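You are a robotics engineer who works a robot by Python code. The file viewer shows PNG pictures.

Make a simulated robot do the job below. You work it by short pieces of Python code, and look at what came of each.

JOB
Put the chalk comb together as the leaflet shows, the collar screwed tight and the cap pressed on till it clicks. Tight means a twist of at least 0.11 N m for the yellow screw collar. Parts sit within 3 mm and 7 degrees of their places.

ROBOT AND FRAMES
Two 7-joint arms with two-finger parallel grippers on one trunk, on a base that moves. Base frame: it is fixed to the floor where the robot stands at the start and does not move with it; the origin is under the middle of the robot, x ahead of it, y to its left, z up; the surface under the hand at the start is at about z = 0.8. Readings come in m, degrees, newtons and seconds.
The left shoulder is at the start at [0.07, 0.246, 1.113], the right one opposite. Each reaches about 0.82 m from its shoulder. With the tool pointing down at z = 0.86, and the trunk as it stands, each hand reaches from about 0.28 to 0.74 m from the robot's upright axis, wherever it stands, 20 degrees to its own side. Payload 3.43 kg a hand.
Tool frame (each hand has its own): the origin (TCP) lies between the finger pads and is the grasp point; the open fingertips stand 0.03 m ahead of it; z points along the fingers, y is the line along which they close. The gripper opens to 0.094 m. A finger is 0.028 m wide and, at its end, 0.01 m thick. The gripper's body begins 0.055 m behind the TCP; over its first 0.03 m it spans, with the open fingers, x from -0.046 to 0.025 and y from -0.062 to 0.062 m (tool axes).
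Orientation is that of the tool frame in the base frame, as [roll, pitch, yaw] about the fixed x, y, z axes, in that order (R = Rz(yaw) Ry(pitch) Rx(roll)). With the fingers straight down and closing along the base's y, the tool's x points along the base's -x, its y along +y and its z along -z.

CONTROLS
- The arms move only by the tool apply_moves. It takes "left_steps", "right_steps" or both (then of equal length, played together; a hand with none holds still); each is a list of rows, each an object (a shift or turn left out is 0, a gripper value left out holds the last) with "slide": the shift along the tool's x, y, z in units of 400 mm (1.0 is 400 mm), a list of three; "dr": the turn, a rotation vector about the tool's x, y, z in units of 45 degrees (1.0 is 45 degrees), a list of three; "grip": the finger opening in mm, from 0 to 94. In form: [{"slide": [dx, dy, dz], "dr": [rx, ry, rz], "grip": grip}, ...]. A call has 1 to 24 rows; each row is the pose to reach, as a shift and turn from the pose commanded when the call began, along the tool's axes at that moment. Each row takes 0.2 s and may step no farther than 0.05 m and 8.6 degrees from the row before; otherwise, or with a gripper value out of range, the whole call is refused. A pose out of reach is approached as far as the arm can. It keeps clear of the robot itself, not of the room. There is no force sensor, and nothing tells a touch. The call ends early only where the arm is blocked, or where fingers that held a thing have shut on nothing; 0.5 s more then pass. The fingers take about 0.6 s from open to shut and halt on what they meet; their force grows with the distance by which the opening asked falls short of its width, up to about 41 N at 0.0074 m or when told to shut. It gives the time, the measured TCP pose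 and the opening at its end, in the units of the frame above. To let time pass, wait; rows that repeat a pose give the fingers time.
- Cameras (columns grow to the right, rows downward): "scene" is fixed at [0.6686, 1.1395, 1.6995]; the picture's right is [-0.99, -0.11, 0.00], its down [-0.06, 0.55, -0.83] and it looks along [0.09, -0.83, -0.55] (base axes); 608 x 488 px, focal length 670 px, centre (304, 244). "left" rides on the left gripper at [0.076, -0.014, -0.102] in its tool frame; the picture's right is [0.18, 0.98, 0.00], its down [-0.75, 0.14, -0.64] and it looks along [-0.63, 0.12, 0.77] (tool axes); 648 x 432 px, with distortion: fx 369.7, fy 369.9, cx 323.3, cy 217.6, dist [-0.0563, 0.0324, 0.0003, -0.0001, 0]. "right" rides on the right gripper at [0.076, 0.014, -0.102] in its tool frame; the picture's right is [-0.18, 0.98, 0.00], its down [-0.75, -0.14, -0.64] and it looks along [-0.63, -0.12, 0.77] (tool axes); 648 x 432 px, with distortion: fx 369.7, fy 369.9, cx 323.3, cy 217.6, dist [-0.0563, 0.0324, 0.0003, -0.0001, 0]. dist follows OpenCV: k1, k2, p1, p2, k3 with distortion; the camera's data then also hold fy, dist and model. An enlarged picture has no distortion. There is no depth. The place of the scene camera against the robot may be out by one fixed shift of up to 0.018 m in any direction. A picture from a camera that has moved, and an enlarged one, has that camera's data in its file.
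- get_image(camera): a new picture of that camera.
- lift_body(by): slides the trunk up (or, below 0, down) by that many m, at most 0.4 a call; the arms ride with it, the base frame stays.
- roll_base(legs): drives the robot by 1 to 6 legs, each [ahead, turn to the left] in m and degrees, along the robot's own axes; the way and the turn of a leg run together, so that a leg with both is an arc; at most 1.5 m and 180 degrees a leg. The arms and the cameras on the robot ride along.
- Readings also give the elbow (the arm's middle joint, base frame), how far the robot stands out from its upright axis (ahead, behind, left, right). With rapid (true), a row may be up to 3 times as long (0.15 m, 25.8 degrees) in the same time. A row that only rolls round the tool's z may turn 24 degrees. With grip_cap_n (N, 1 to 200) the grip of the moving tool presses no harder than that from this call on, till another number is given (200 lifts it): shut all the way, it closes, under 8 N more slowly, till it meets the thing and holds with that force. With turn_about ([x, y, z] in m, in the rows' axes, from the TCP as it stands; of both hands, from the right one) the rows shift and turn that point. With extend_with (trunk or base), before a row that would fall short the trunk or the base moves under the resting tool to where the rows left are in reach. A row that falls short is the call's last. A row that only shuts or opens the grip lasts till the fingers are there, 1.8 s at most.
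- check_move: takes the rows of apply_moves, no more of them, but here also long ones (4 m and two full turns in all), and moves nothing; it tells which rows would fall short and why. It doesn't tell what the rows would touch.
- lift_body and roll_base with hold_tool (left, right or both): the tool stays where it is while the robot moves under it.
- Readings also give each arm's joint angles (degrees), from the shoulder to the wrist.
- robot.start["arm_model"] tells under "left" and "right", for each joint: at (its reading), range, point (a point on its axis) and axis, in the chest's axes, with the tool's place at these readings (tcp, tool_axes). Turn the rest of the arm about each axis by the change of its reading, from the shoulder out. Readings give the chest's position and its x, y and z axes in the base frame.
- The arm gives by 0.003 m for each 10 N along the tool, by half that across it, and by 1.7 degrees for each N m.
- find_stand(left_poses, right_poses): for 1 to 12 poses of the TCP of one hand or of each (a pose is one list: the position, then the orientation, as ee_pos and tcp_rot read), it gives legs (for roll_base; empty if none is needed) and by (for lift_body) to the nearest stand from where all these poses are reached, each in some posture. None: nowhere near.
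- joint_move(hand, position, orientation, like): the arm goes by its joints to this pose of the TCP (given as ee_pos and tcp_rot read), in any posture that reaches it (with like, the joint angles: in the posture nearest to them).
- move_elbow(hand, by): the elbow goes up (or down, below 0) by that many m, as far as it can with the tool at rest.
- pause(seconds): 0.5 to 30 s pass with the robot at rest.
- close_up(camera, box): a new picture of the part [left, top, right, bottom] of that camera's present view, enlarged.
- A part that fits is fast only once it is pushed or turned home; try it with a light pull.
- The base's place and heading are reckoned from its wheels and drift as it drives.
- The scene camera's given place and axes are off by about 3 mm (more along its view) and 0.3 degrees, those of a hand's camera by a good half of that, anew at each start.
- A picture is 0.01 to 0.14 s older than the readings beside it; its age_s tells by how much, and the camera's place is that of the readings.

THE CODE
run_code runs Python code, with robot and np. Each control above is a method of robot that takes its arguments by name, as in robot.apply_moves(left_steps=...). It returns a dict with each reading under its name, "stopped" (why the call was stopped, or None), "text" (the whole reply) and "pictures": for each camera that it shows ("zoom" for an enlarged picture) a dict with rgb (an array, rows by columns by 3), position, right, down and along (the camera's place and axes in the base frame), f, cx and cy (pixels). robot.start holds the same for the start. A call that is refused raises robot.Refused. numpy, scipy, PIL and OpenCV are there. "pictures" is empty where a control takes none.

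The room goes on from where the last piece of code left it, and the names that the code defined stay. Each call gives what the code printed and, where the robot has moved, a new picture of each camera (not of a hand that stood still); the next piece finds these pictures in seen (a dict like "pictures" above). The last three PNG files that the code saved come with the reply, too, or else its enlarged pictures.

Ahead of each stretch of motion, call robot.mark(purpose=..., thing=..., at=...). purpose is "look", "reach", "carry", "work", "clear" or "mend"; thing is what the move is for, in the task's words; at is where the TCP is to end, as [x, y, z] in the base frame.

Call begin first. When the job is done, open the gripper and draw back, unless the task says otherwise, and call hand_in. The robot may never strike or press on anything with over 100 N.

Request:
begin()

```text
The code runs in /workdir/runs/start0.
time: 0.0
left_ee_pos: [0.5815, 0.1622, 1.1209]
left_tcp_rot: [179.9, 0.0, -180.0]
left_gripper_width: 0.094
left_joint angles: [146.6, -1.4, 12.9, 67.0, 23.0, -95.9, 41.6]
left_elbow: [0.2539, 0.2331, 1.3357]
right_ee_pos: [0.5028, -0.3031, 1.1436]
right_tcp_rot: [-180.0, 0.0, 179.9]
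right_gripper_width: 0.094
right_joint angles: [164.7, -0.4, -9.4, 88.7, 29.9, -90.9, 17.2]
right_elbow: [0.1743, -0.2468, 1.3848]
trunk travel left (down, up): [-0.693, 0.147]
robot x, y, heading: [0.0012, 0.0012, -0.0]
stands out: [0.641, 0.272, 0.309, 0.366]
chest position: [0.0011, 0.0007, 1.1133]
chest axes: [[1.0, 0.0, -0.0001], [0.0, 1.0, 0.0], [0.0001, 0.0, 1.0]]
at 0 s; pictures: scene, right, left
```

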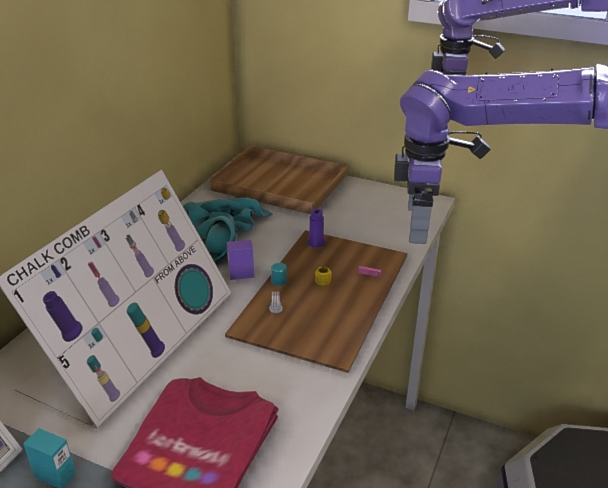

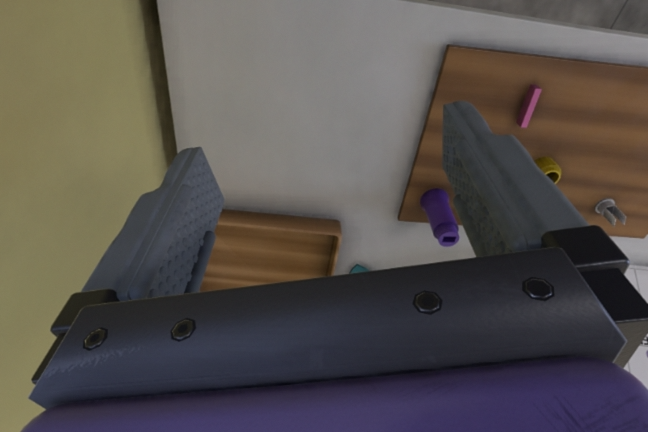

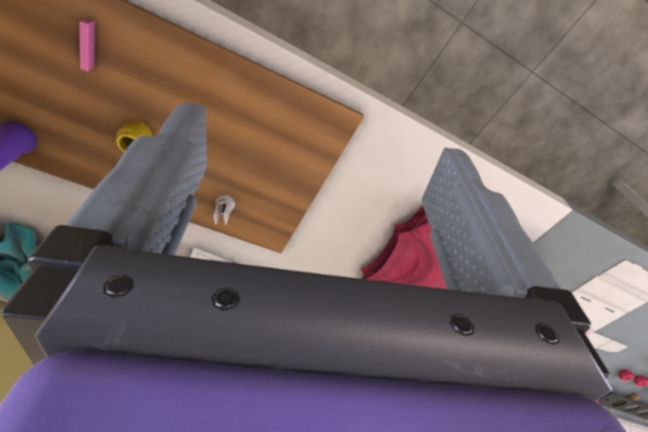

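```python
from PIL import Image
import json
def save(p,n): Image.fromarray(p['rgb']).save(n)
def zoom(cam,box,n=None):
    r=robot.close_up(camera=cam,box=box); p=r['pictures']['zoom']
    if n: save(p,n)
    return p
z1=zoom('scene',[0,160,240,430],'a.png')
z2=zoom('scene',[250,195,400,325],'b.png')
z3=zoom('scene',[10,220,130,350],'c.png')
print({k:v for k,v in z1.items() if k!='rgb'}, z1['rgb'].shape)
print(robot.start.keys()); print(robot.start['arm_model'])
```

```text
{'position': array([0.6686, 1.1395, 1.6995]), 'right': array([-0.994 , -0.1097,  0.    ]), 'down': array([-0.0605,  0.5478, -0.8344]), 'along': array([ 0.0916, -0.8294, -0.5511]), 'f': 1211.7, 'cx': 549.5, 'cy': 151.8, 'age_s': 0.109} (488, 608, 3)
dict_keys(['stopped', 'text', 'time', 'left_ee_pos', 'left_tcp_rot', 'left_gripper_width', 'left_joint angles', 'left_elbow', 'right_ee_pos', 'right_tcp_rot', 'right_gripper_width', 'right_joint angles', 'right_elbow', 'trunk travel left (down, up)', 'robot x, y, heading', 'stands out', 'chest position', 'chest axes', 'pictures', 'arm_model'])
{'left': {'at': [146.6, -1.39, 12.88, 67.01, 23.03, -95.95, 41.63], 'range': [[-66.0, 170.0], [-23.0, 147.0], [-147.0, 147.0], [2.0, 144.0], [-164.0, 164.0], [-164.0, 164.0], [-172.0, 172.0]], 'point': [[0.0698, 0.1771, 0.0001], [0.0698, 0.2463, 0.0001], [0.1176, 0.2442, 0.0726], [0.2532, 0.2327, 0.2257], [0.3617, 0.2116, 0.2364], [0.5804, 0.1628, 0.1972], [0.5804, 0.1628, 0.1422]], 'axis': [[0.0, -1.0, 0.0], [-0.835, 0.0, 0.5503], [-0.5501, 0.0242, -0.8347], [0.1992, 0.9745, -0.103], [-0.9614, 0.2147, 0.172], [-0.5753, -0.6473, 0.5], [-0.0005, 0.0002, 1.0]], 'slides': [False, False, False, False, False, False, False], 'tcp': [0.5805, 0.1628, 0.0072], 'tool_axes': [[-1.0, -0.0002, -0.0005], [-0.0002, 1.0, -0.0002], [0.0005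, -0.0002, -1.0]]}, 'right': {'at': [164.68, -0.39, -9.42, 88.73, 29.87, -90.86, 17.21], 'range': [[-66.0, 170.0], [-23.0, 147.0], [-147.0, 147.0], [2.0, 144.0], [-164.0, 164.0], [-164.0, 164.0], [-172.0, 172.0]], 'point': [[0.0698, -0.177, 0.0001], [0.0698, -0.2462, 0.0001], [0.0928, -0.2456, 0.0839], [0.1745, -0.2491, 0.2717], [0.2842, -0.2663, 0.275], [0.5019, -0.3035, 0.2208], [0.502, -0.3035, 0.1658]], 'axis': [[0.0, -1.0, 0.0], [0.9645, 0.0, -0.2641], [0.2641, 0.0068, 0.9645], [0.1561, 0.9865, -0.0497], [0.9574, -0.1635, -0.2379], [0.2569, -0.8271, -0.5], [0.001, 0.0001, -1.0]], 'slides': [False, False, False, False, False, False, False], 'tcp': [0.5021, -0.3035, 0.0308], 'tool_axes': [[-1.0, -0.0003, -0.001], [-0.0003, 1.0, 0.0001], [0.001, 0.0001, -1.0]]}}
at 0 s; pictures: a.png, b.png, c.png
```

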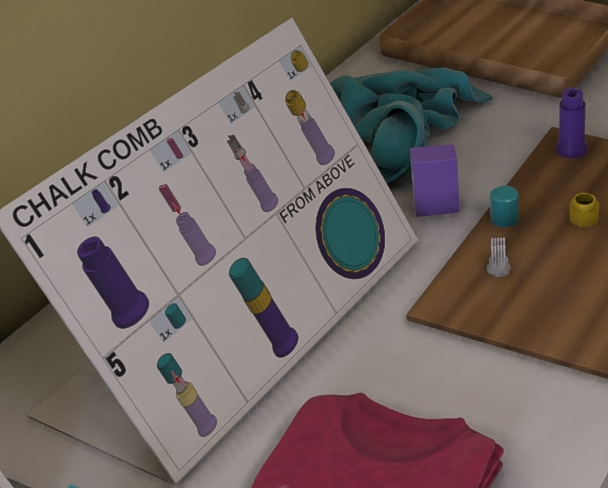

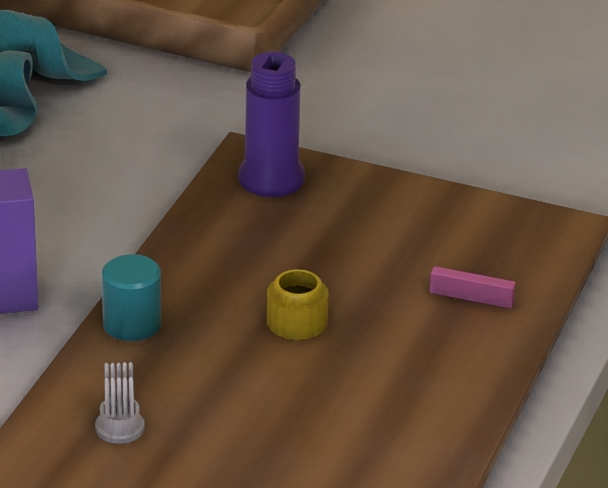

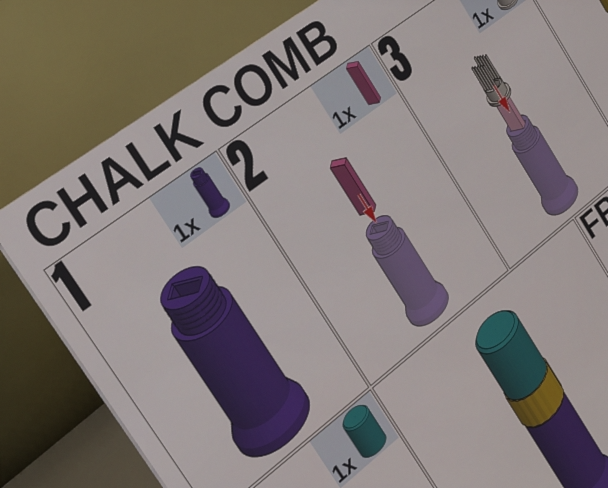

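```python
z1=zoom('scene',[75,230,165,315],'a.png')
z2=zoom('scene',[110,180,200,285],'b.png')
z3=zoom('scene',[65,300,175,410],'c.png')
```

```text
at 0 s; pictures: a.png, b.png, c.png
```

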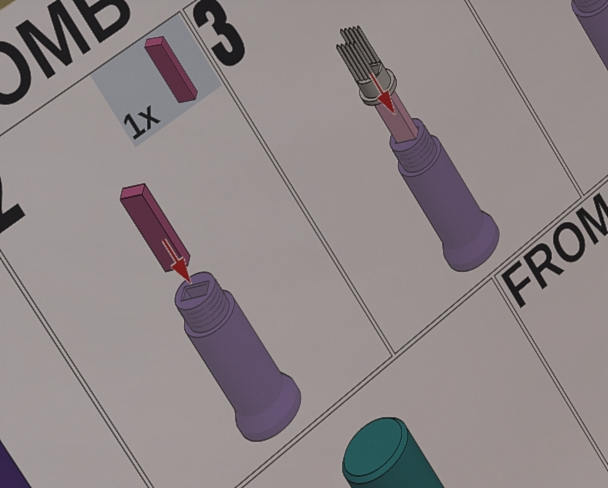

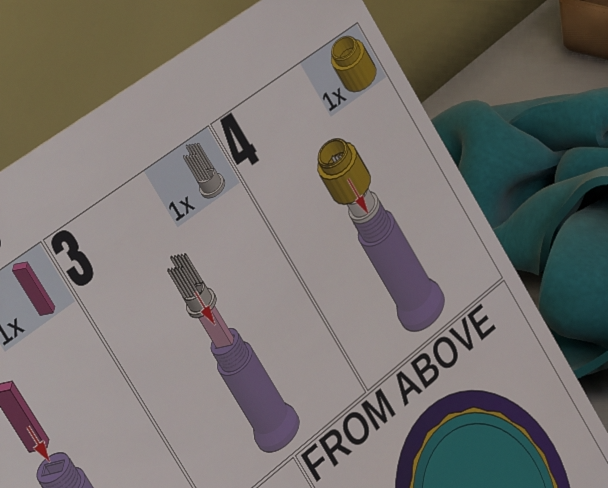

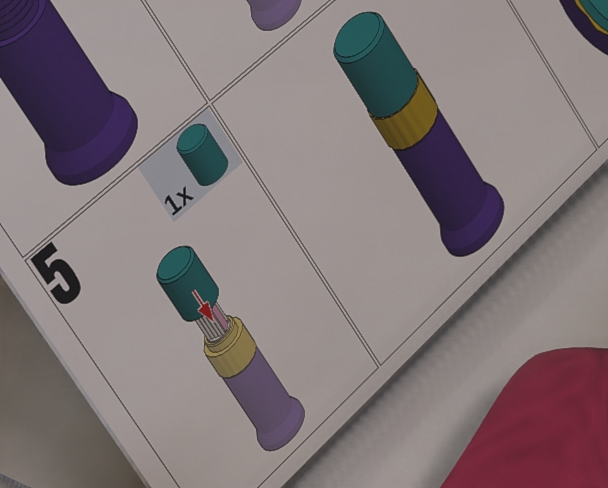

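```python
z1=zoom('scene',[290,203,345,253],'a.png')
z2=zoom('scene',[250,257,305,317],'b.png')
z3=zoom('scene',[305,250,390,300],'c.png')
```

```text
at 0 s; pictures: a.png, b.png, c.png
```

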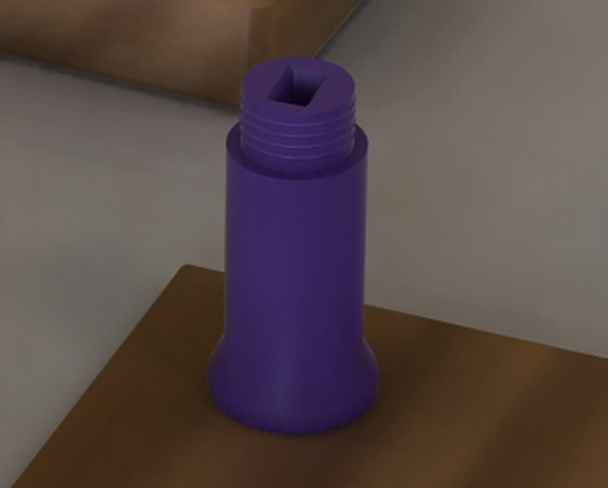

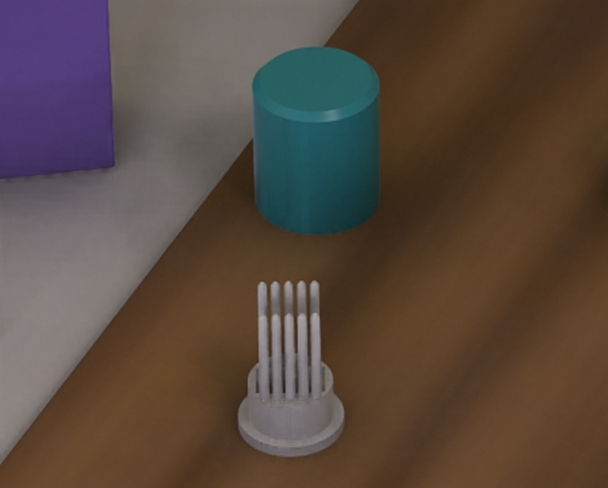

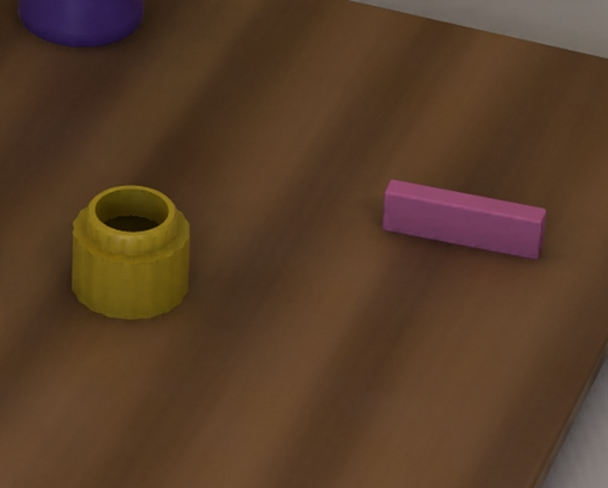

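```python
z1=zoom('left',[185,180,265,240],'a.png')
z2=zoom('right',[400,180,490,255],'b.png')
z3=zoom('right',[570,185,648,240],'c.png')
```

```text
at 0 s; pictures: a.png, b.png, c.png
```

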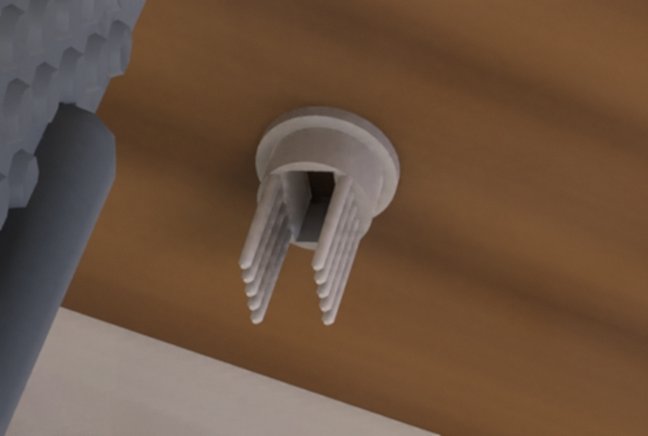

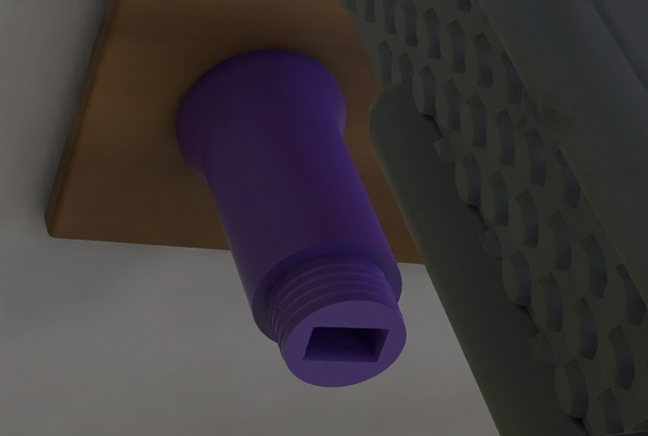

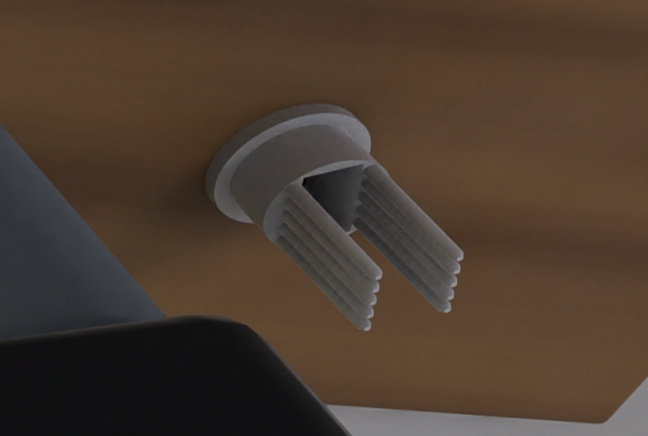

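```python
import cv2
from scipy.spatial.transform import Rotation as Rot
from scipy.optimize import least_squares
np.set_printoptions(precision=4,suppress=True)
def ray(p,u,v):
    x=(u-p['cx'])/p['f']; y=(v-p['cy'])/p.get('fy',p['f'])
    if 'dist' in p and p['dist'] is not None:
        K=np.array([[p['f'],0,p['cx']],[0,p['fy'],p['cy']],[0,0,1]])
        x,y=cv2.undistortPoints(np.array([[[u,v]]],float),K,np.array(p['dist'],float))[0,0]
    d=np.array(p['along'])+x*np.array(p['right'])+y*np.array(p['down'])
    return np.array(p['position'],float),d/np.linalg.norm(d)
def onz(p,u,v,z):
    o,d=ray(p,u,v); return o+d*(z-o[2])/d[2]
def tri(*obs):
    A=np.zeros((3,3));b=np.zeros(3);rs=[]
    for p,u,v in obs:
        o,d=ray(p,u,v); M=np.eye(3)-np.outer(d,d); A+=M;b+=M@o; rs.append((o,M))
    X=np.linalg.solve(A,b)
    return X,[round(float(np.linalg.norm(M@(X-o)))*1000,2) for o,M in rs]
def proj(p,X):
    X=np.atleast_2d(X)-np.array(p['position'])
    z=X@np.array(p['along']); x=X@np.array(p['right'])/z; y=X@np.array(p['down'])/z
    if 'dist' in p and p['dist'] is not None:
        k1,k2,p1,p2,k3=p['dist']; r2=x*x+y*y; s=1+k1*r2+k2*r2*r2+k3*r2**3
        x,y=x*s+2*p1*x*y+p2*(r2+2*x*x), y*s+p1*(r2+2*y*y)+2*p2*x*y
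    return np.stack([x*p['f']+p['cx'],y*p.get('fy',p['f'])+p['cy']],1)
S={}
S['L_comb'],S['R_body'],S['R_comb']=z1,z2,z3
S['L_chalk']=zoom('left',[40,10,140,80],'a.png')
S['R_chalk']=zoom('right',[485,72,580,138],'b.png')
S['S_chalk']=zoom('scene',[345,252,395,292],'c.png')
for k,p in S.items(): print(k,{k:v for k,v in p.items() if k!='rgb'})
print({k:v for k,v in robot.start['pictures']['left'].items() if k!='rgb'})
```

```text
L_comb {'position': array([0.505 , 0.1484, 1.2233]), 'right': array([-0.1848,  0.9828,  0.0006]), 'down': array([0.7541, 0.1413, 0.6414]), 'along': array([ 0.6303,  0.1189, -0.7672]), 'f': 2670.0, 'cx': 1037.7, 'cy': 273.6, 'age_s': 0.103}
R_body {'position': array([ 0.4254, -0.2907,  1.2469]), 'right': array([ 0.1821,  0.9833, -0.0002]), 'down': array([ 0.7531, -0.1393,  0.6429]), 'along': array([ 0.6322, -0.1173, -0.7659]), 'f': 2130.1, 'cx': -383.2, 'cy': 218.8, 'age_s': 0.112}
R_comb {'position': array([ 0.4254, -0.2907,  1.2469]), 'right': array([ 0.1821,  0.9833, -0.0002]), 'down': array([ 0.7531, -0.1393,  0.6429]), 'along': array([ 0.6322, -0.1173, -0.7659]), 'f': 2862.0, 'cx': -1938.6, 'cy': 259.3, 'age_s': 0.112}
L_chalk {'position': array([0.505 , 0.1484, 1.2233]), 'right': array([-0.1848,  0.9828,  0.0006]), 'down': array([0.7541, 0.1413, 0.6414]), 'along': array([ 0.6303,  0.1189, -0.7672]), 'f': 2217.3, 'cx': 1754.1, 'cy': 1276.0, 'age_s': 0.103}
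R_chalk {'position': array([ 0.4254, -0.2907,  1.2469]), 'right': array([ 0.1821,  0.9833, -0.0002]), 'down': array([ 0.7531, -0.1393,  0.6429]), 'along': array([ 0.6322, -0.1173, -0.7659]), 'f': 2351.1, 'cx': -1032.6, 'cy': 948.2, 'age_s': 0.112}
S_chalk {'position': array([0.6686, 1.1395, 1.6995]), 'right': array([-0.994 , -0.1097,  0.    ]), 'down': array([-0.0605,  0.5478, -0.8344]), 'along': array([ 0.0916, -0.8294, -0.5511]), 'f': 8151.9, 'cx': -498.6, 'cy': -96.5, 'age_s': 0.109}
{'position': array([0.505 , 0.1484, 1.2233]), 'right': array([-0.1848,  0.9828,  0.0006]), 'down': array([0.7541, 0.1413, 0.6414]), 'along': array([ 0.6303,  0.1189, -0.7672]), 'f': 369.7, 'cx': 323.3, 'cy': 217.6, 'fy': 369.9, 'dist': array([-0.0563,  0.0324,  0.0003, -0.0001,  0.    ]), 'model': 'radial', 'age_s': 0.103}
at 0 s; pictures: a.png, b.png, c.png
```

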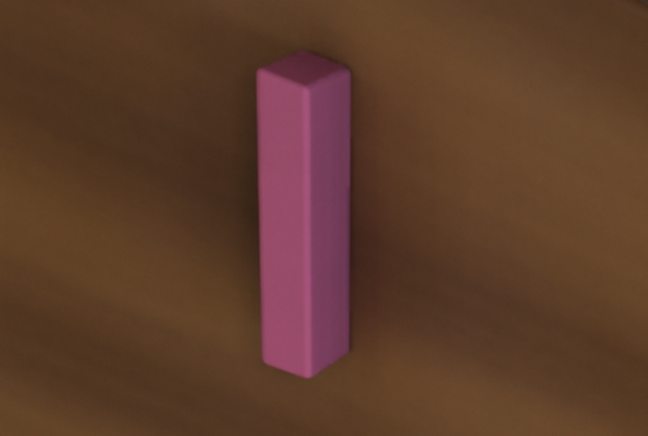

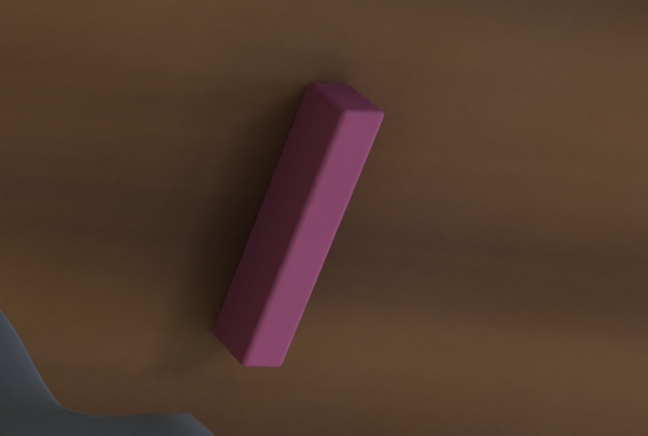

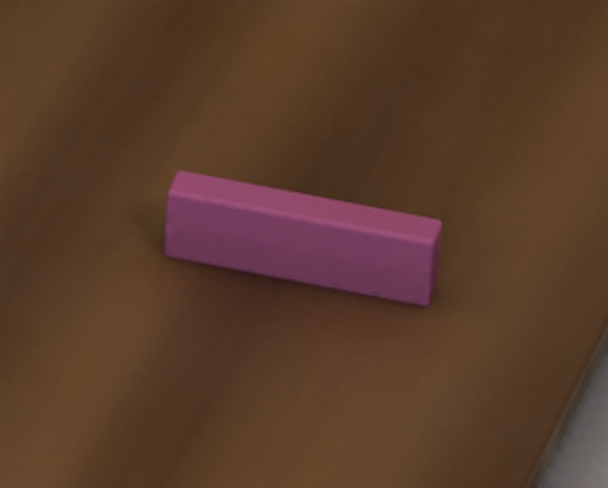

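```python
L,R,C=S['L_chalk'],S['R_chalk'],S['S_chalk']
pts={'n-':((257,69),(343,110),(442,221)),'n+':((308,86),(384,112),(434,243)),'f-':((263,362),(245,367),(179,171)),'f+':((309,378),(282,366),(169,192))}
for k,(a,b,c) in pts.items():
    X,e=tri((L,*a),(R,*b)); print(k,X,e,proj(C,X),c, tri((L,*a),(R,*b),(C,*c)))
for a,b in [((246,265),(379,276)),((319,267),(460,257)),((256,320),(366,327)),((328,321),(446,309))]:
    print(tri((S['L_comb'],*a),(S['R_comb'],*b)))
S['S_comb']=zoom('scene',[256,283,296,317],'a.png')
S['S_body']=zoom('scene',[292,205,342,250],'b.png')
S['S_collar']=zoom('scene',[302,258,344,292],'c.png')
```

```text
n- [ 0.6273 -0.0742  0.8226] [1.29, 1.29] [[456.8925 283.8052]] (442, 221) (array([ 0.6273, -0.0759,  0.8291]), [4.22, 4.11, 6.17])
n+ [ 0.6287 -0.0668  0.8225] [0.99, 0.99] [[448.4288 307.4827]] (434, 243) (array([ 0.6286, -0.0685,  0.8292]), [4.42, 3.87, 6.22])
f- [ 0.676  -0.0839  0.8233] [0.9, 0.9] [[191.6095 232.4139]] (179, 171) (array([ 0.6756, -0.0854,  0.8295]), [4.17, 3.75, 6.25])
f+ [ 0.6774 -0.0767  0.8231] [1.02, 1.02] [[182.4873 255.8115]] (169, 192) (array([ 0.677 , -0.0784,  0.8295]), [4.26, 3.99, 6.48])
(array([0.8366, 0.0643, 0.8483]), [0.85, 0.85])
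(array([0.8345, 0.0774, 0.8483]), [0.93, 0.93])
(array([0.8497, 0.0661, 0.8483]), [0.92, 0.92])
(array([0.8476, 0.0792, 0.8482]), [0.87, 0.87])
at 0 s; pictures: a.png, b.png, c.png
```

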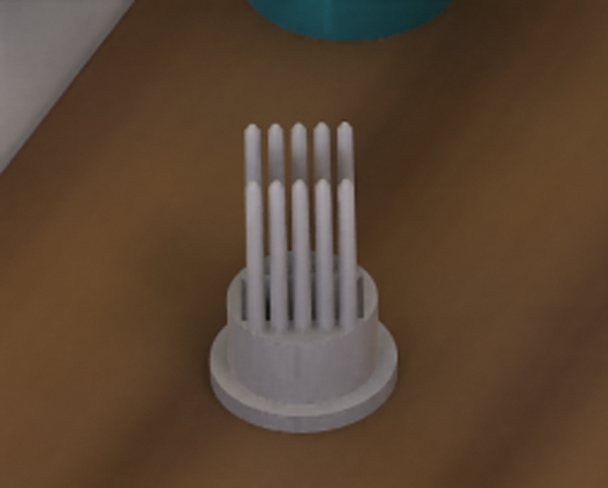

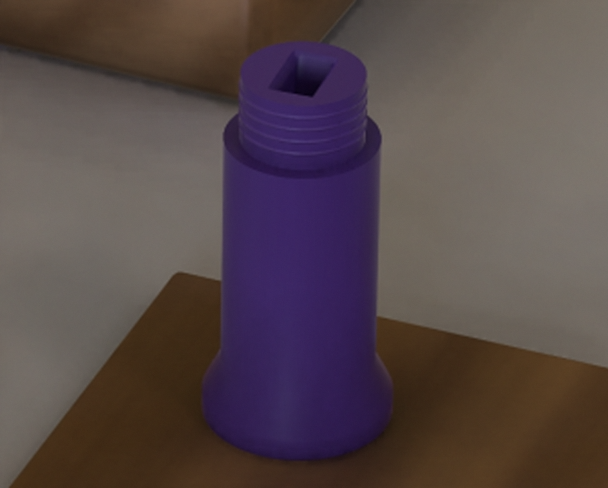

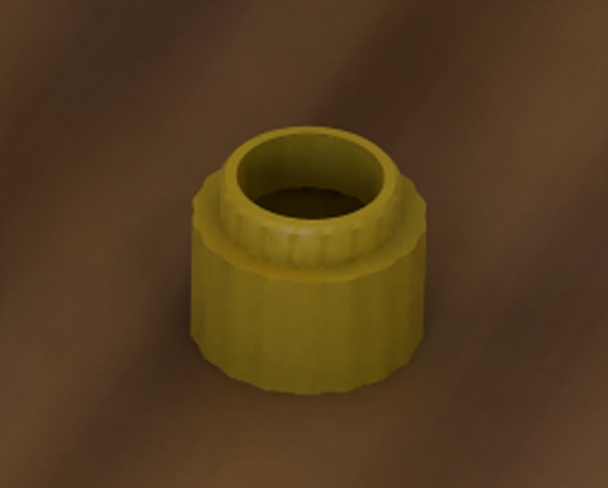

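```python
obs=[]
for k,(a,b,c) in pts.items():
    obs.append((tri((L,*a),(R,*b))[0],C,c))
for a,b,c in [((246,265),(379,276),(345,127)),((319,267),(460,257),(346,184)),((256,320),(366,327),(252,128)),((328,321),(446,309),(253,185))]:
    obs.append((tri((S['L_comb'],*a),(S['R_comb'],*b))[0],S['S_comb'],c))
def sh(p,s):
    q=dict(p); q['position']=np.array(p['position'])+s; return q
def res(s): return np.concatenate([(proj(sh(p,s),X)[0]-c)/p['f']*1500 for X,p,c in obs]+[s*50])
o=least_squares(res,np.zeros(3)); print(o.x,o.fun); SS=o.x
B=sh(S['S_body'],SS)
cs=[]
for a,b in [((313,326),(336,58)),((389,329),(313,97)),((377,362),(269,90)),((303,360),(292,52))]:
    X,e=tri((S['R_body'],*a),(B,*b)); print(X,e); cs.append(X)
cs=np.array(cs); print(cs.mean(0))
print('chalk bottom',tri((L,351,68),(sh(C,SS),430,304)),tri((L,350,351),(sh(C,SS),165,255)))
S['S_cap']=zoom('scene',[258,255,300,290],'a.png')
S['L_collar']=zoom('left',[95,105,175,165],'b.png')
S['R_collar']=zoom('right',[510,145,590,200],'c.png')
```

```text
[-0.0034  0.0079 -0.0092] [-0.0486 -0.8033 -0.1432 -0.5498 -0.3874 -0.9484 -0.2342 -0.5592  0.1324
  0.589   0.162   0.6263  0.2356  0.6965  0.2227  0.747  -0.172   0.3944
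 -0.4582]
[ 0.7761 -0.196   0.8944] [0.05, 0.05]
[ 0.7796 -0.1792  0.8946] [0.17, 0.17]
[ 0.7894 -0.1813  0.8946] [0.39, 0.39]
[ 0.786  -0.198   0.8944] [0.3, 0.3]
[ 0.7828 -0.1886  0.8945]
chalk bottom (array([ 0.6291, -0.0663,  0.809 ]), [0.68, 0.68]) (array([ 0.6777, -0.0764,  0.8089]), [0.54, 0.54])
at 0 s; pictures: a.png, b.png, c.png
```

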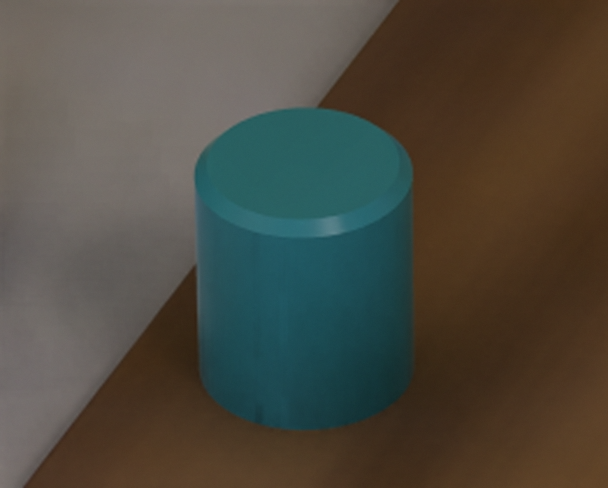

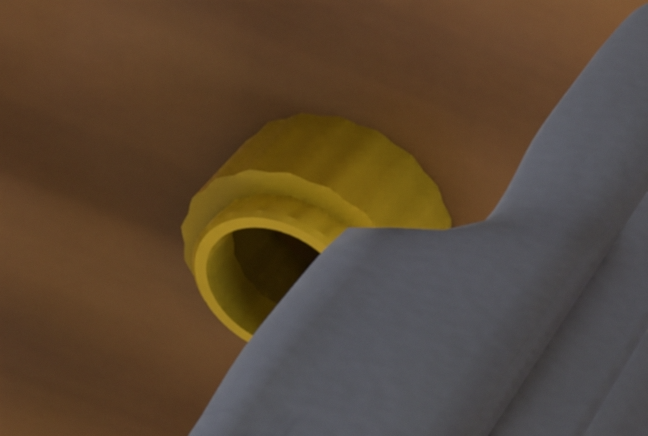

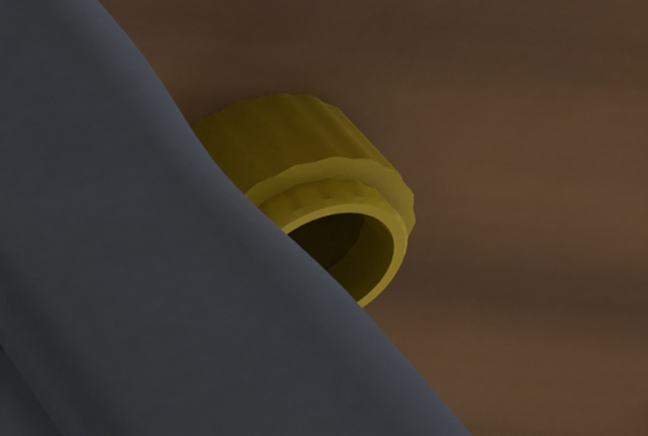

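```python
ZB=0.809
def circ_z(p,uv,z):
    P=np.array([onz(p,u,v,z)[:2] for u,v in uv])
    o=least_squares(lambda q:np.linalg.norm(P-q[:2],axis=1)-q[2],[*P.mean(0),0.015]); return o.x,o.fun*1000
def circ_ax(p,uv,xy,z0=0.83):
    o=least_squares(lambda q:[np.linalg.norm(onz(p,u,v,q[0])[:2]-xy)-q[1] for u,v in uv],[z0,0.015]); return o.x,o.fun*1000
def lrb(p,ul,ur,vb,z=None,xy=None,z0=0.83):
    th=np.linspace(0,2*np.pi,720)
    def f(x,y,zz,r):
        q=proj(p,np.stack([x+r*np.cos(th),y+r*np.sin(th),zz+0*th],1)); return [q[:,0].min()-ul,q[:,0].max()-ur,q[:,1].max()-vb]
    if xy is None:
        c=onz(p,(ul+ur)/2,vb,z); return least_squares(lambda q:f(q[0],q[1],z,q[2]),[c[0],c[1],0.015],x_scale=1e-3).x
    o=least_squares(lambda q:f(*xy,q[0],q[1]),[z0,0.015],x_scale=1e-3); return o.x-[ZB,0]
p=sh(S['S_cap'],SS); c=lrb(p,199,413,430,ZB); print('cap',c,lrb(p,195,413,238,xy=c[:2]),lrb(p,207,400,219,xy=c[:2]))
p=sh(S['S_collar'],SS); c=lrb(p,190,424,395,ZB); print('collar',c,lrb(p,191,427,283,xy=c[:2]),lrb(p,218,402,268,xy=c[:2]),lrb(p,223,397,228,xy=c[:2]),lrb(p,236,384,219,xy=c[:2]))
p=sh(S['S_comb'],SS); c=lrb(p,210,398,433,ZB); print('comb',c,lrb(p,210,398,417,xy=c[:2]),lrb(p,227,378,345,xy=c[:2]))
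p=sh(S['S_body'],SS); c=lrb(p,202,393,461,ZB); print('body',c,lrb(p,223,382,179,xy=c[:2]),lrb(p,240,367,107,xy=c[:2]))
zoom('scene',[120,228,160,283],'a.png');zoom('scene',[150,200,192,256],'b.png');zoom('scene',[80,350,125,405],'c.png');
```

```text
cap [ 0.8496 -0.0252  0.0169] [0.037  0.0169] [0.0392 0.015 ]
collar [ 0.7534 -0.0381  0.018 ] [0.0211 0.018 ] [0.021 0.014] [0.0279 0.0132] [0.0281 0.0112]
comb [0.8425 0.0713 0.0136] [0.0029 0.0136] [0.014  0.0109]
body [ 0.7827 -0.1881  0.0211] [0.0697 0.0171] [0.0855 0.0136]
at 0 s; pictures: a.png, b.png, c.png
```

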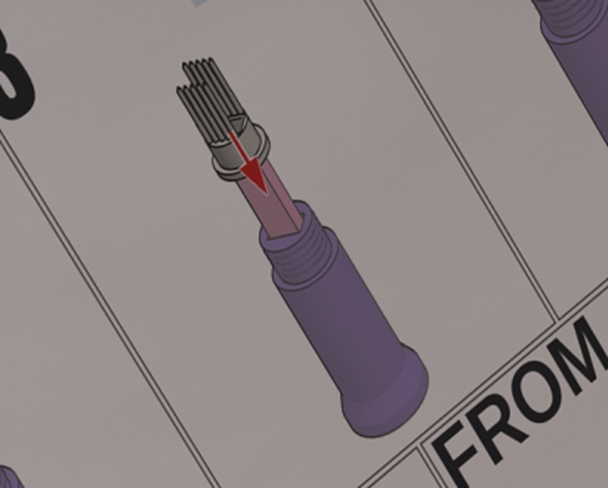

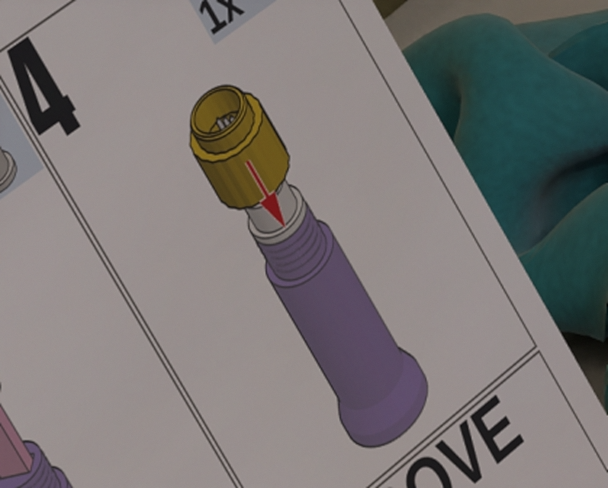

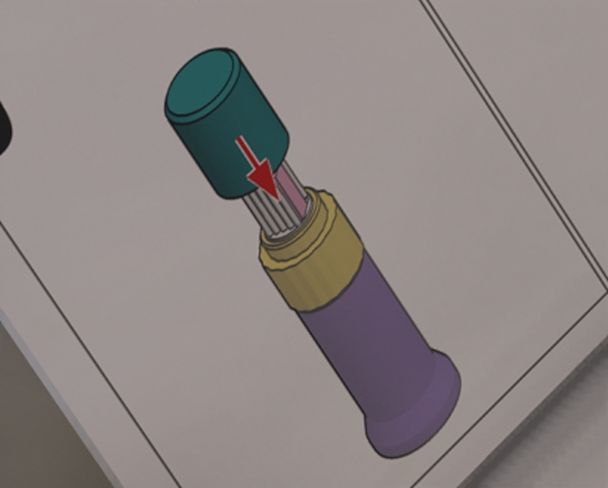

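```python
g=sh(zoom('scene',[370,60,520,255]),SS)
im=g['rgb'].copy()
def Rm(rpy): return Rot.from_euler('xyz',rpy,degrees=True).as_matrix()
P0=np.array(robot.start['left_ee_pos']);R0=Rm(robot.start['left_tcp_rot'])
for x in [-0.05,0,0.05,0.1]:
    for z in [0.03,0,-0.05,-0.1,-0.15,-0.2,-0.25]:
        u,v=proj(g,P0+R0@[x,0,z])[0]; cv2.circle(im,(int(u),int(v)),2,(255,0,0),-1)
Image.fromarray(cv2.resize(im,None,fx=1.8,fy=1.8,interpolation=cv2.INTER_CUBIC)).save('a.png')
sc=sh(robot.start['pictures']['scene'],SS)
for n,(u,v,z) in {'tcorner':(455,198,.8),'tedge':(303,487,.8),'tray1':(347,165,.83),'tray2':(315,203,.83),'tray3':(210,182,.83),'b1':(407,252,.809),'b2':(349,370,.809),'b3':(226,334,.809),'b4':(306,230,.809),'box':(254,278,.8),'box2':(230,280,.8),'leaf1':(230,294,.8),'leaf2':(97,427,.8),'leg':(412,408,0),'cloth':(271,213,.8),'base':(503,465,.25),'base2':(560,424,.25)}.items(): print(n,onz(sc,u,v,z))
zoom('scene',[400,0,530,110],'b.png');zoom('scene',[380,300,608,488],'c.png');
```

```text
tcorner [ 0.4341 -0.4602  0.8   ]
tedge [0.7394 0.4895 0.8   ]
tray1 [ 0.7316 -0.5646  0.83  ]
tray2 [ 0.8011 -0.3403  0.83  ]
tray3 [ 1.0946 -0.4223  0.83  ]
b1 [ 0.568  -0.1717  0.809 ]
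b2 [0.682  0.2338 0.809 ]
b3 [0.9298 0.1598 0.809 ]
b4 [ 0.8136 -0.2418  0.809 ]
box [ 0.9092 -0.043   0.8   ]
box2 [ 0.9611 -0.0298  0.8   ]
leaf1 [0.9509 0.0203 0.8   ]
leaf2 [1.1018 0.4089 0.8   ]
leg [ 0.4786 -0.4486 -0.    ]
cloth [ 0.9141 -0.3281  0.8   ]
base [ 0.2757 -0.0405  0.25  ]
base2 [ 0.0999 -0.1983  0.25  ]
at 0 s; pictures: a.png, b.png, c.png
```

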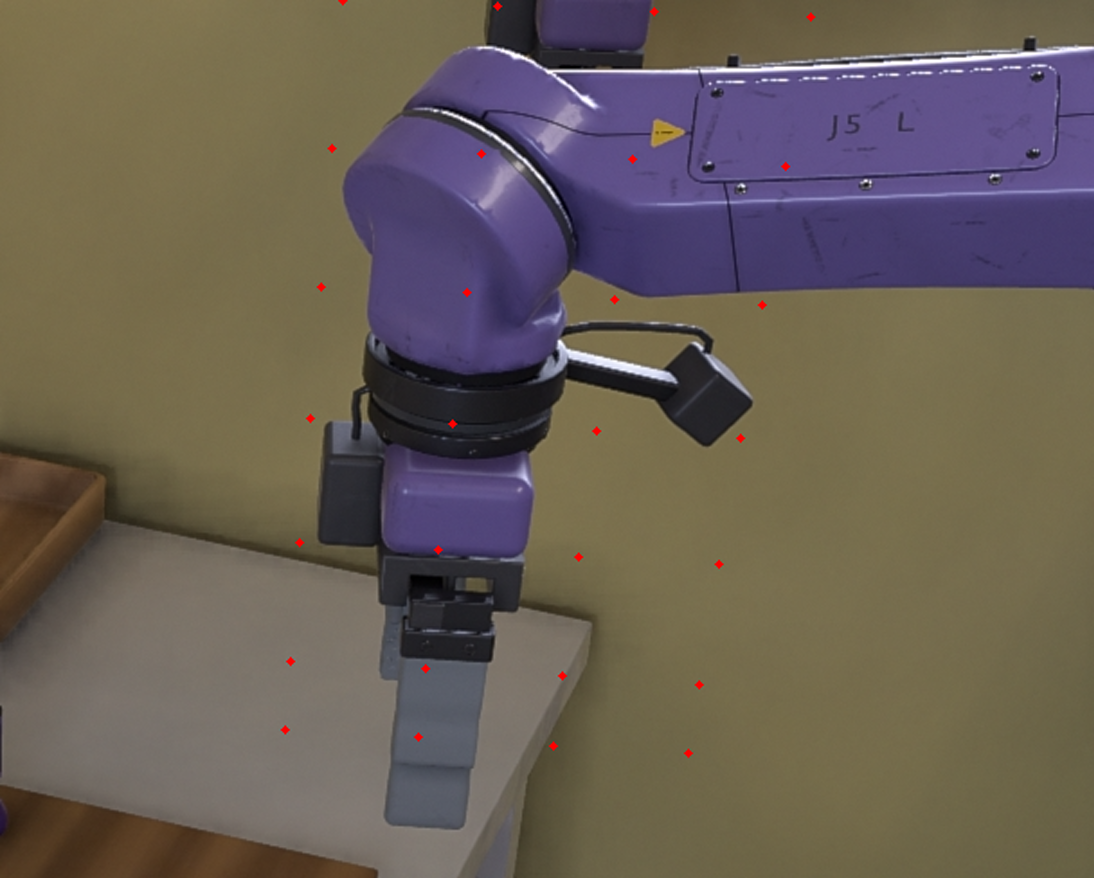

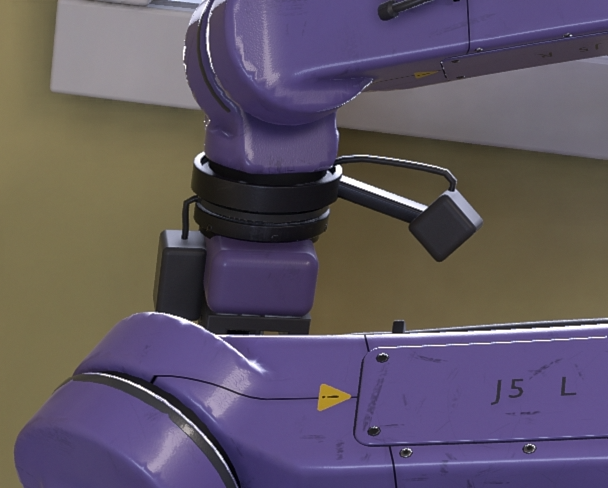

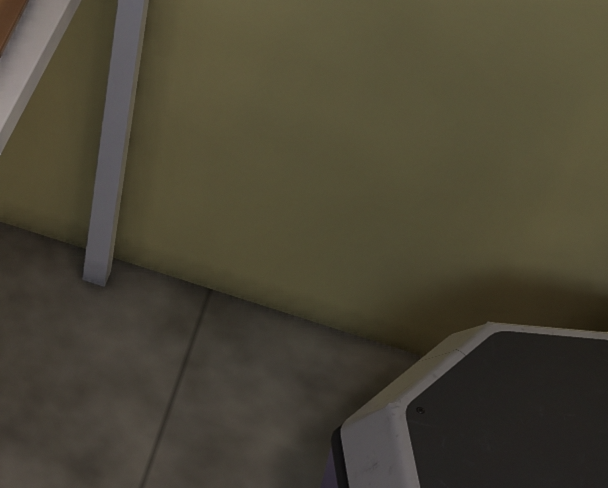

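```python
w=sh(zoom('scene',[380,300,608,488]),SS)
print(onz(w,0,222,0),onz(w,208,289,0),onz(w,415,352,0))
AM=robot.start['arm_model']
def fk(hand,q,full=False):
    m=AM[hand]; T=np.eye(4); pts=[]
    for i in range(7):
        a=np.array(m['axis'][i],float);a/=np.linalg.norm(a);p=np.array(m['point'][i])
        pts.append((T@np.r_[p,1])[:3])
        Rr=Rot.from_rotvec(a*np.radians(q[i]-m['at'][i])).as_matrix()
        Ti=np.eye(4);Ti[:3,:3]=Rr;Ti[:3,3]=p-Rr@p; T=T@Ti
    P=(T@np.r_[m['tcp'],1])[:3]; Rr=T[:3,:3]@np.array(m['tool_axes']).T
    return (P,Rr,np.array(pts)) if full else (P,Rr)
def ik(hand,P,Rr,q0,chest,hd=0):
    Rc=Rot.from_euler('z',hd,degrees=True).as_matrix()
    Pl=Rc.T@(np.array(P)-chest);Rl=Rc.T@Rr
    rg=np.array(AM[hand]['range']);q0=np.clip(np.array(q0,float),rg[:,0]+1,rg[:,1]-1)
    def f(q):
        p,r=fk(hand,q); return np.r_[(p-Pl)*1000,Rot.from_matrix(r.T@Rl).as_rotvec()*200,(q-q0)*0.02]
    o=least_squares(f,q0,bounds=(rg[:,0],rg[:,1]))
    pts=fk(hand,o.x,True)[2]@Rc.T+chest
    return o.x,np.linalg.norm(o.fun[:6]),pts
def ori(az,tilt):
    # fingers point toward azimuth az, tilt degrees below horizontal (90 = straight down); camera side is up/back
    a,t=np.radians([az,tilt]); h=np.array([np.cos(a),np.sin(a),0]); up=np.array([0,0,1.])
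    z=h*np.cos(t)-up*np.sin(t); x=h*np.sin(t)+up*np.cos(t)
    return np.stack([x,np.cross(z,x),z],1)
def rpy(Rr): return Rot.from_matrix(Rr).as_euler('xyz',degrees=True)
print(ori(0,90),ori(180,90),R0)
zoom('scene',[380,0,608,120],'a.png');zoom('right',[0,0,330,230],'b.png');
```

```text
[ 0.6079 -0.538   0.    ] [ 0.3407 -0.449   0.    ] [ 0.0953 -0.3734  0.    ]
[[ 1.  0.  0.]
 [ 0. -1.  0.]
 [ 0.  0. -1.]] [[-1.  0. -0.]
 [ 0.  1.  0.]
 [ 0.  0. -1.]] [[-1.     -0.     -0.    ]
 [-0.      1.      0.0017]
 [ 0.      0.0017 -1.    ]]
at 0 s; pictures: a.png, b.png
```

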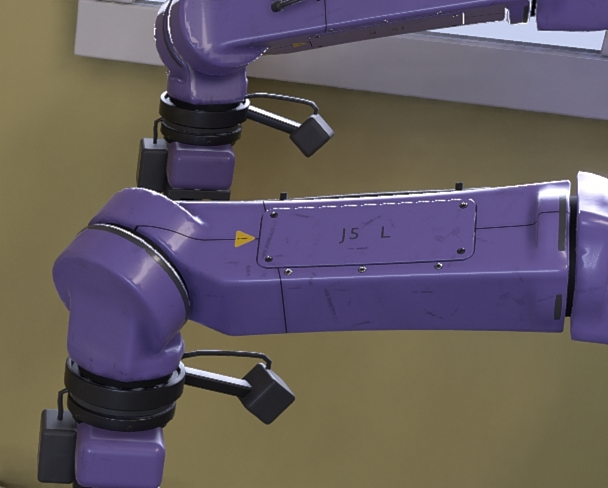

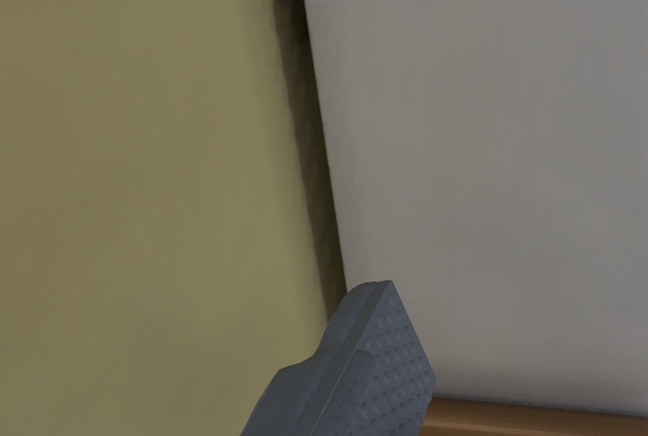

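```python
def hv(az): a=np.radians(az); return np.array([np.cos(a),np.sin(a),0.])
UP=np.array([0,0,1.])
def fromxz(x,z): return np.stack([x,np.cross(z,x),z],1)
def chalkR(d,u,al):
    a=np.radians(al); return fromxz(d*np.cos(a)+u*np.sin(a), d*np.sin(a)-u*np.cos(a))
def down(camaz): return fromxz(hv(camaz),-UP)
def walld(P): P=np.atleast_2d(P); return (P[:,1]+0.343+0.321*P[:,0])*0.952
BODY=np.array([0.7828,-0.1885,ZB])
qL=robot.start['left_joint angles'];qR=robot.start['right_joint angles']
np.set_printoptions(precision=3,suppress=True,linewidth=160)
for bx,by,hd,cz in [(0.30,-0.005,-12,1.113),(0.30,-0.005,-12,1.2),(0.28,-0.01,-18,1.113)]:
    ch=np.array([bx,by,cz]); print('stand',bx,hd,cz)
    q=qL
    for n,P,Rr in [('pick',[0.68,-0.081,0.842],chalkR(hv(168.6),UP,35)),('ins',BODY+hv(78.3)*0.025+[0,0,0.125],chalkR(-UP,hv(78.3),35)),
        ('comb',[0.842,0.0717,0.845],down(188)),('combins',BODY+[0,0,0.12],down(258.3)),('combins2',BODY+[0,0,0.12],down(78.3)),('collar',[0.753,-0.038,0.843],down(180)),('collarins',BODY+[0,0,0.16],down(180)),('cap',[0.85,-0.025,0.85],down(180))]:
        q,e,pp=ik('left',P,Rr,qL,ch,hd); print(' L',n,q.round(),round(e,1),pp[3])
    for az in [0,20,40]:
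        for q0 in [[150,0,-9,100,-150,-60,17],[150,0,-9,100,-30,60,160],[150,0,-9,100,-30,60,-160],[150,0,-9,100,150,-60,17]]:
            q,e,pp=ik('right',BODY+[0,0,0.045]-hv(az)*0.01,ori(az,12),q0,ch,hd); print(' R',az,q.round(),round(e,1),pp[3],walld(pp[[3,5]]))
```

```text
stand 0.3 -12 1.113
 L pick [123. -18.  23.  84.  31. -81.  49.] 0.0 [0.636 0.074 1.24 ]
 L ins [103.  29.  63.  95. -16. -33. -61.] 0.0 [0.701 0.28  1.161]
 L comb [134.  -7.   4.  98.  15. -41.  35.] 0.0 [0.634 0.136 1.29 ]
 L combins [131. -23.  31.  69.   8. -69. 152.] 0.0 [0.601 0.053 1.266]
 L combins2 [127. -17.  39.  69.  -5. -72. -21.] 0.0 [0.625 0.073 1.257]
 L collar [141. -22.  17. 105.  20. -37.  40.] 0.0 [0.581 0.069 1.301]
 L collarins [136. -23.  30.  69.  14. -75.  73.] 0.0 [0.588 0.056 1.283]
 L cap [129. -16.   9.  85.  17. -50.  40.] 0.0 [0.63  0.091 1.266]
 R 0 [ 120.  -16.   16.  122. -139.  -99.   25.] 0.0 [ 0.583 -0.227  1.227] [0.289 0.326]
 R 0 [122. -23.  14. 122. -15.  97. 151.] 0.0 [ 0.575 -0.193  1.229] [0.319 0.326]
 R 0 [ 134.  -23.    7.  125.  -25.   71. -172.] 76.9 [ 0.548 -0.19   1.275] [0.313 0.288]
 R 0 [ 29.  44. 110. 122. 164. -69. -78.] 0.2 [ 0.394 -0.462  0.918] [0.007 0.326]
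 R 20 [ 121.  -20.    3.  122. -164.  -99.   37.] 0.0 [ 0.581 -0.214  1.226] [0.3   0.266]
 R 20 [120. -10.   7. 122. -49.  96. 149.] 0.0 [ 0.584 -0.264  1.229] [0.254 0.266]
 R 20 [ 129.  -23.   -1.  121.  -50.   79. -172.] 62.6 [ 0.56  -0.197  1.26 ] [0.31  0.256]
 R 20 [106.  32.  30. 122. 164. -72. -18.] 0.1 [ 0.532 -0.452  1.158] [0.059 0.266]
 R 40 [ 110.  -23.  -10.  114. -164. -124.   55.] 41.4 [ 0.596 -0.209  1.178] [0.31  0.221]
 R 40 [118.   4.   4. 115. -78.  85. 155.] 0.0 [ 0.576 -0.333  1.224] [0.186 0.221]
 R 40 [ 124.  -23.  -10.  113.  -74.   90. -172.] 55.8 [ 0.574 -0.204  1.238] [0.308 0.228]
 R 40 [118.   8.   6. 115. 147. -81.  20.] 0.0 [ 0.571 -0.353  1.221] [0.165 0.221]
stand 0.3 -12 1.2
 L pick [109. -20.  18.  76.  27. -75.  46.] 0.0 [0.654 0.06  1.26 ]
 L ins [ 90.  27.  64.  89. -19. -30. -69.] 0.0 [0.706 0.269 1.189]
 L comb [120.  -8.   2.  92.  13. -32.  32.] 0.0 [0.668 0.125 1.317]
 L combins [119. -23.  30.  67.  -4. -61. 154.] 0.0 [0.629 0.047 1.302]
 L combins2 [117. -20.  34.  67. -10. -62. -23.] 0.0 [0.638 0.056 1.298]
 L collar [125. -23.  14.  98.  11. -27.  42.] 0.0 [0.622 0.056 1.328]
 L collarins [125. -23.  30.  69.   2. -64.  74.] 0.0 [0.617 0.05  1.328]
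 L cap [116. -18.   6.  79.  14. -42.  38.] 0.0 [0.656 0.079 1.293]
 R 0 [ 101.  -15.   12.  108. -140. -105.   25.] 0.0 [ 0.606 -0.237  1.225] [0.286 0.326]
 R 0 [102. -23.   8. 108. -20. 103. 147.] 0.0 [ 0.601 -0.201  1.229] [0.319 0.326]
 R 0 [ 113.  -23.   -0.  112.  -29.   76. -172.] 90.7 [ 0.592 -0.203  1.278] [0.314 0.281]
 R 0 [ 55.  40.  72. 108. 164. -81. -44.] 0.1 [ 0.472 -0.46   1.055] [0.033 0.326]
 R 20 [ 102.  -17.    0.  108. -164. -103.   33.] 0.0 [ 0.606 -0.237  1.229] [0.286 0.266]
 R 20 [102. -13.   3. 108. -50. 101. 146.] 0.0 [ 0.607 -0.256  1.229] [0.268 0.266]
 R 20 [ 109.  -23.   -8.  107.  -51.   83. -172.] 76.5 [ 0.597 -0.208  1.262] [0.311 0.25 ]
 R 20 [ 94.  21.  25. 108. 164. -82.  -6.] 0.0 [ 0.568 -0.407  1.191] [0.112 0.266]
 R 40 [  93.  -23.  -16.  100. -164. -122.   54.] 31.3 [ 0.604 -0.213  1.187] [0.308 0.217]
 R 40 [101.  -0.   2. 101. -78.  91. 152.] 0.0 [ 0.601 -0.319  1.228] [0.207 0.221]
 R 40 [ 104.  -23.  -16.   97.  -72.   92. -172.] 67.3 [ 0.602 -0.213  1.238] [0.308 0.226]
 R 40 [101.   7.   7. 101. 148. -85.  20.] 0.0 [ 0.593 -0.35   1.225] [0.174 0.221]
stand 0.28 -18 1.113
 L pick [124. -11.  19.  89.  30. -79.  47.] 0.0 [0.639 0.064 1.249]
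 L ins [106.  38.  59.  98. -14. -33. -63.] 0.0 [0.699 0.277 1.165]
 L comb [135.  -1.  -2. 100.  14. -40.  33.] 0.0 [0.637 0.128 1.295]
 L combins [136. -23.  19.  75.  21. -66. 142.] 0.0 [0.579 0.024 1.281]
 L combins2 [128.  -9.  36.  75.  -8. -69. -20.] 0.0 [0.631 0.071 1.268]
 L collar [140. -16.  11. 108.  19. -35.  38.] 0.0 [0.585 0.059 1.307]
 L collarins [140. -23.  19.  74.  25. -72.  64.] 0.0 [0.566 0.028 1.296]
 L cap [130.  -9.   5.  88.  16. -48.  38.] 0.0 [0.633 0.082 1.273]
 R 0 [ 121.  -23.   18.  114. -142.  -89.   20.] 0.0 [ 0.537 -0.225  1.223] [0.276 0.326]
 R 0 [121. -23.  18. 114. -14.  89. 149.] 0.0 [ 0.536 -0.224  1.223] [0.277 0.326]
 R 0 [ 131.  -23.   10.  116.  -28.   64. -172.] 78.0 [ 0.514 -0.221  1.266] [0.273 0.28 ]
 R 0 [ 29.  32. 113. 114. 164. -61. -89.] 0.3 [ 0.357 -0.433  0.891] [0.023 0.326]
 R 20 [ 120.  -23.    9.  114. -164.  -92.   31.] 12.9 [ 0.539 -0.23   1.219] [0.273 0.275]
 R 20 [119. -15.  11. 113. -45.  86. 154.] 0.0 [ 0.54  -0.27   1.224] [0.234 0.266]
 R 20 [ 127.  -23.    3.  111.  -51.   73. -172.] 56.3 [ 0.525 -0.228  1.249] [0.27 0.25]
 R 20 [104.  23.  35. 113. 164. -65. -18.] 0.1 [ 0.499 -0.441  1.155] [0.059 0.266]
 R 40 [ 110.  -23.    0.  109. -164. -115.   44.] 68.7 [ 0.553 -0.238  1.178] [0.268 0.238]
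 R 40 [117.  -6.   7. 105. -75.  81. 164.] 0.0 [ 0.538 -0.317  1.216] [0.19  0.221]
 R 40 [ 121.  -23.   -5.  103.  -74.   84. -172.] 41.6 [ 0.538 -0.236  1.224] [0.266 0.222]
 R 40 [116.  -0.  10. 105. 146. -76.  25.] 0.0 [ 0.533 -0.343  1.213] [0.162 0.221]
at 0 s; pictures: none, as the robot has not moved
```

```python
np.set_printoptions(precision=4,suppress=True,linewidth=160)
robot.mark(purpose='reach',thing='chalk comb parts on the board',at=[0.90,0.0,1.12])
ST=robot.roll_base(legs=[[0.23,0],[0.07,-15]])
print(ST['text'])
```

```text
time: 3.0
left_ee_pos: [0.8987, -0.0025, 1.1194]
left_tcp_rot: [180.0, -0.1, 165.1]
left_gripper_width: 0.094
left_joint angles: [146.5, -1.4, 12.9, 66.9, 23.0, -95.9, 41.6]
left_elbow: [0.5987, 0.1497, 1.3393]
right_ee_pos: [0.7035, -0.4329, 1.1421]
right_tcp_rot: [180.0, 0.1, 165.1]
right_gripper_width: 0.094
right_joint angles: [164.7, -0.4, -9.4, 88.7, 29.8, -90.9, 17.2]
right_elbow: [0.3992, -0.2952, 1.3852]
trunk travel left (down, up): [-0.693, 0.147]
robot x, y, heading: [0.2933, -0.0072, -14.9]
stands out: [0.642, 0.272, 0.309, 0.367]
chest position: [0.2948, -0.0098, 1.1133]
chest axes: [[0.9664, -0.2571, -0.0007], [0.2571, 0.9664, 0.0008], [0.0005, -0.001, 1.0]]
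at 3 s; pictures: scene, right, left
```

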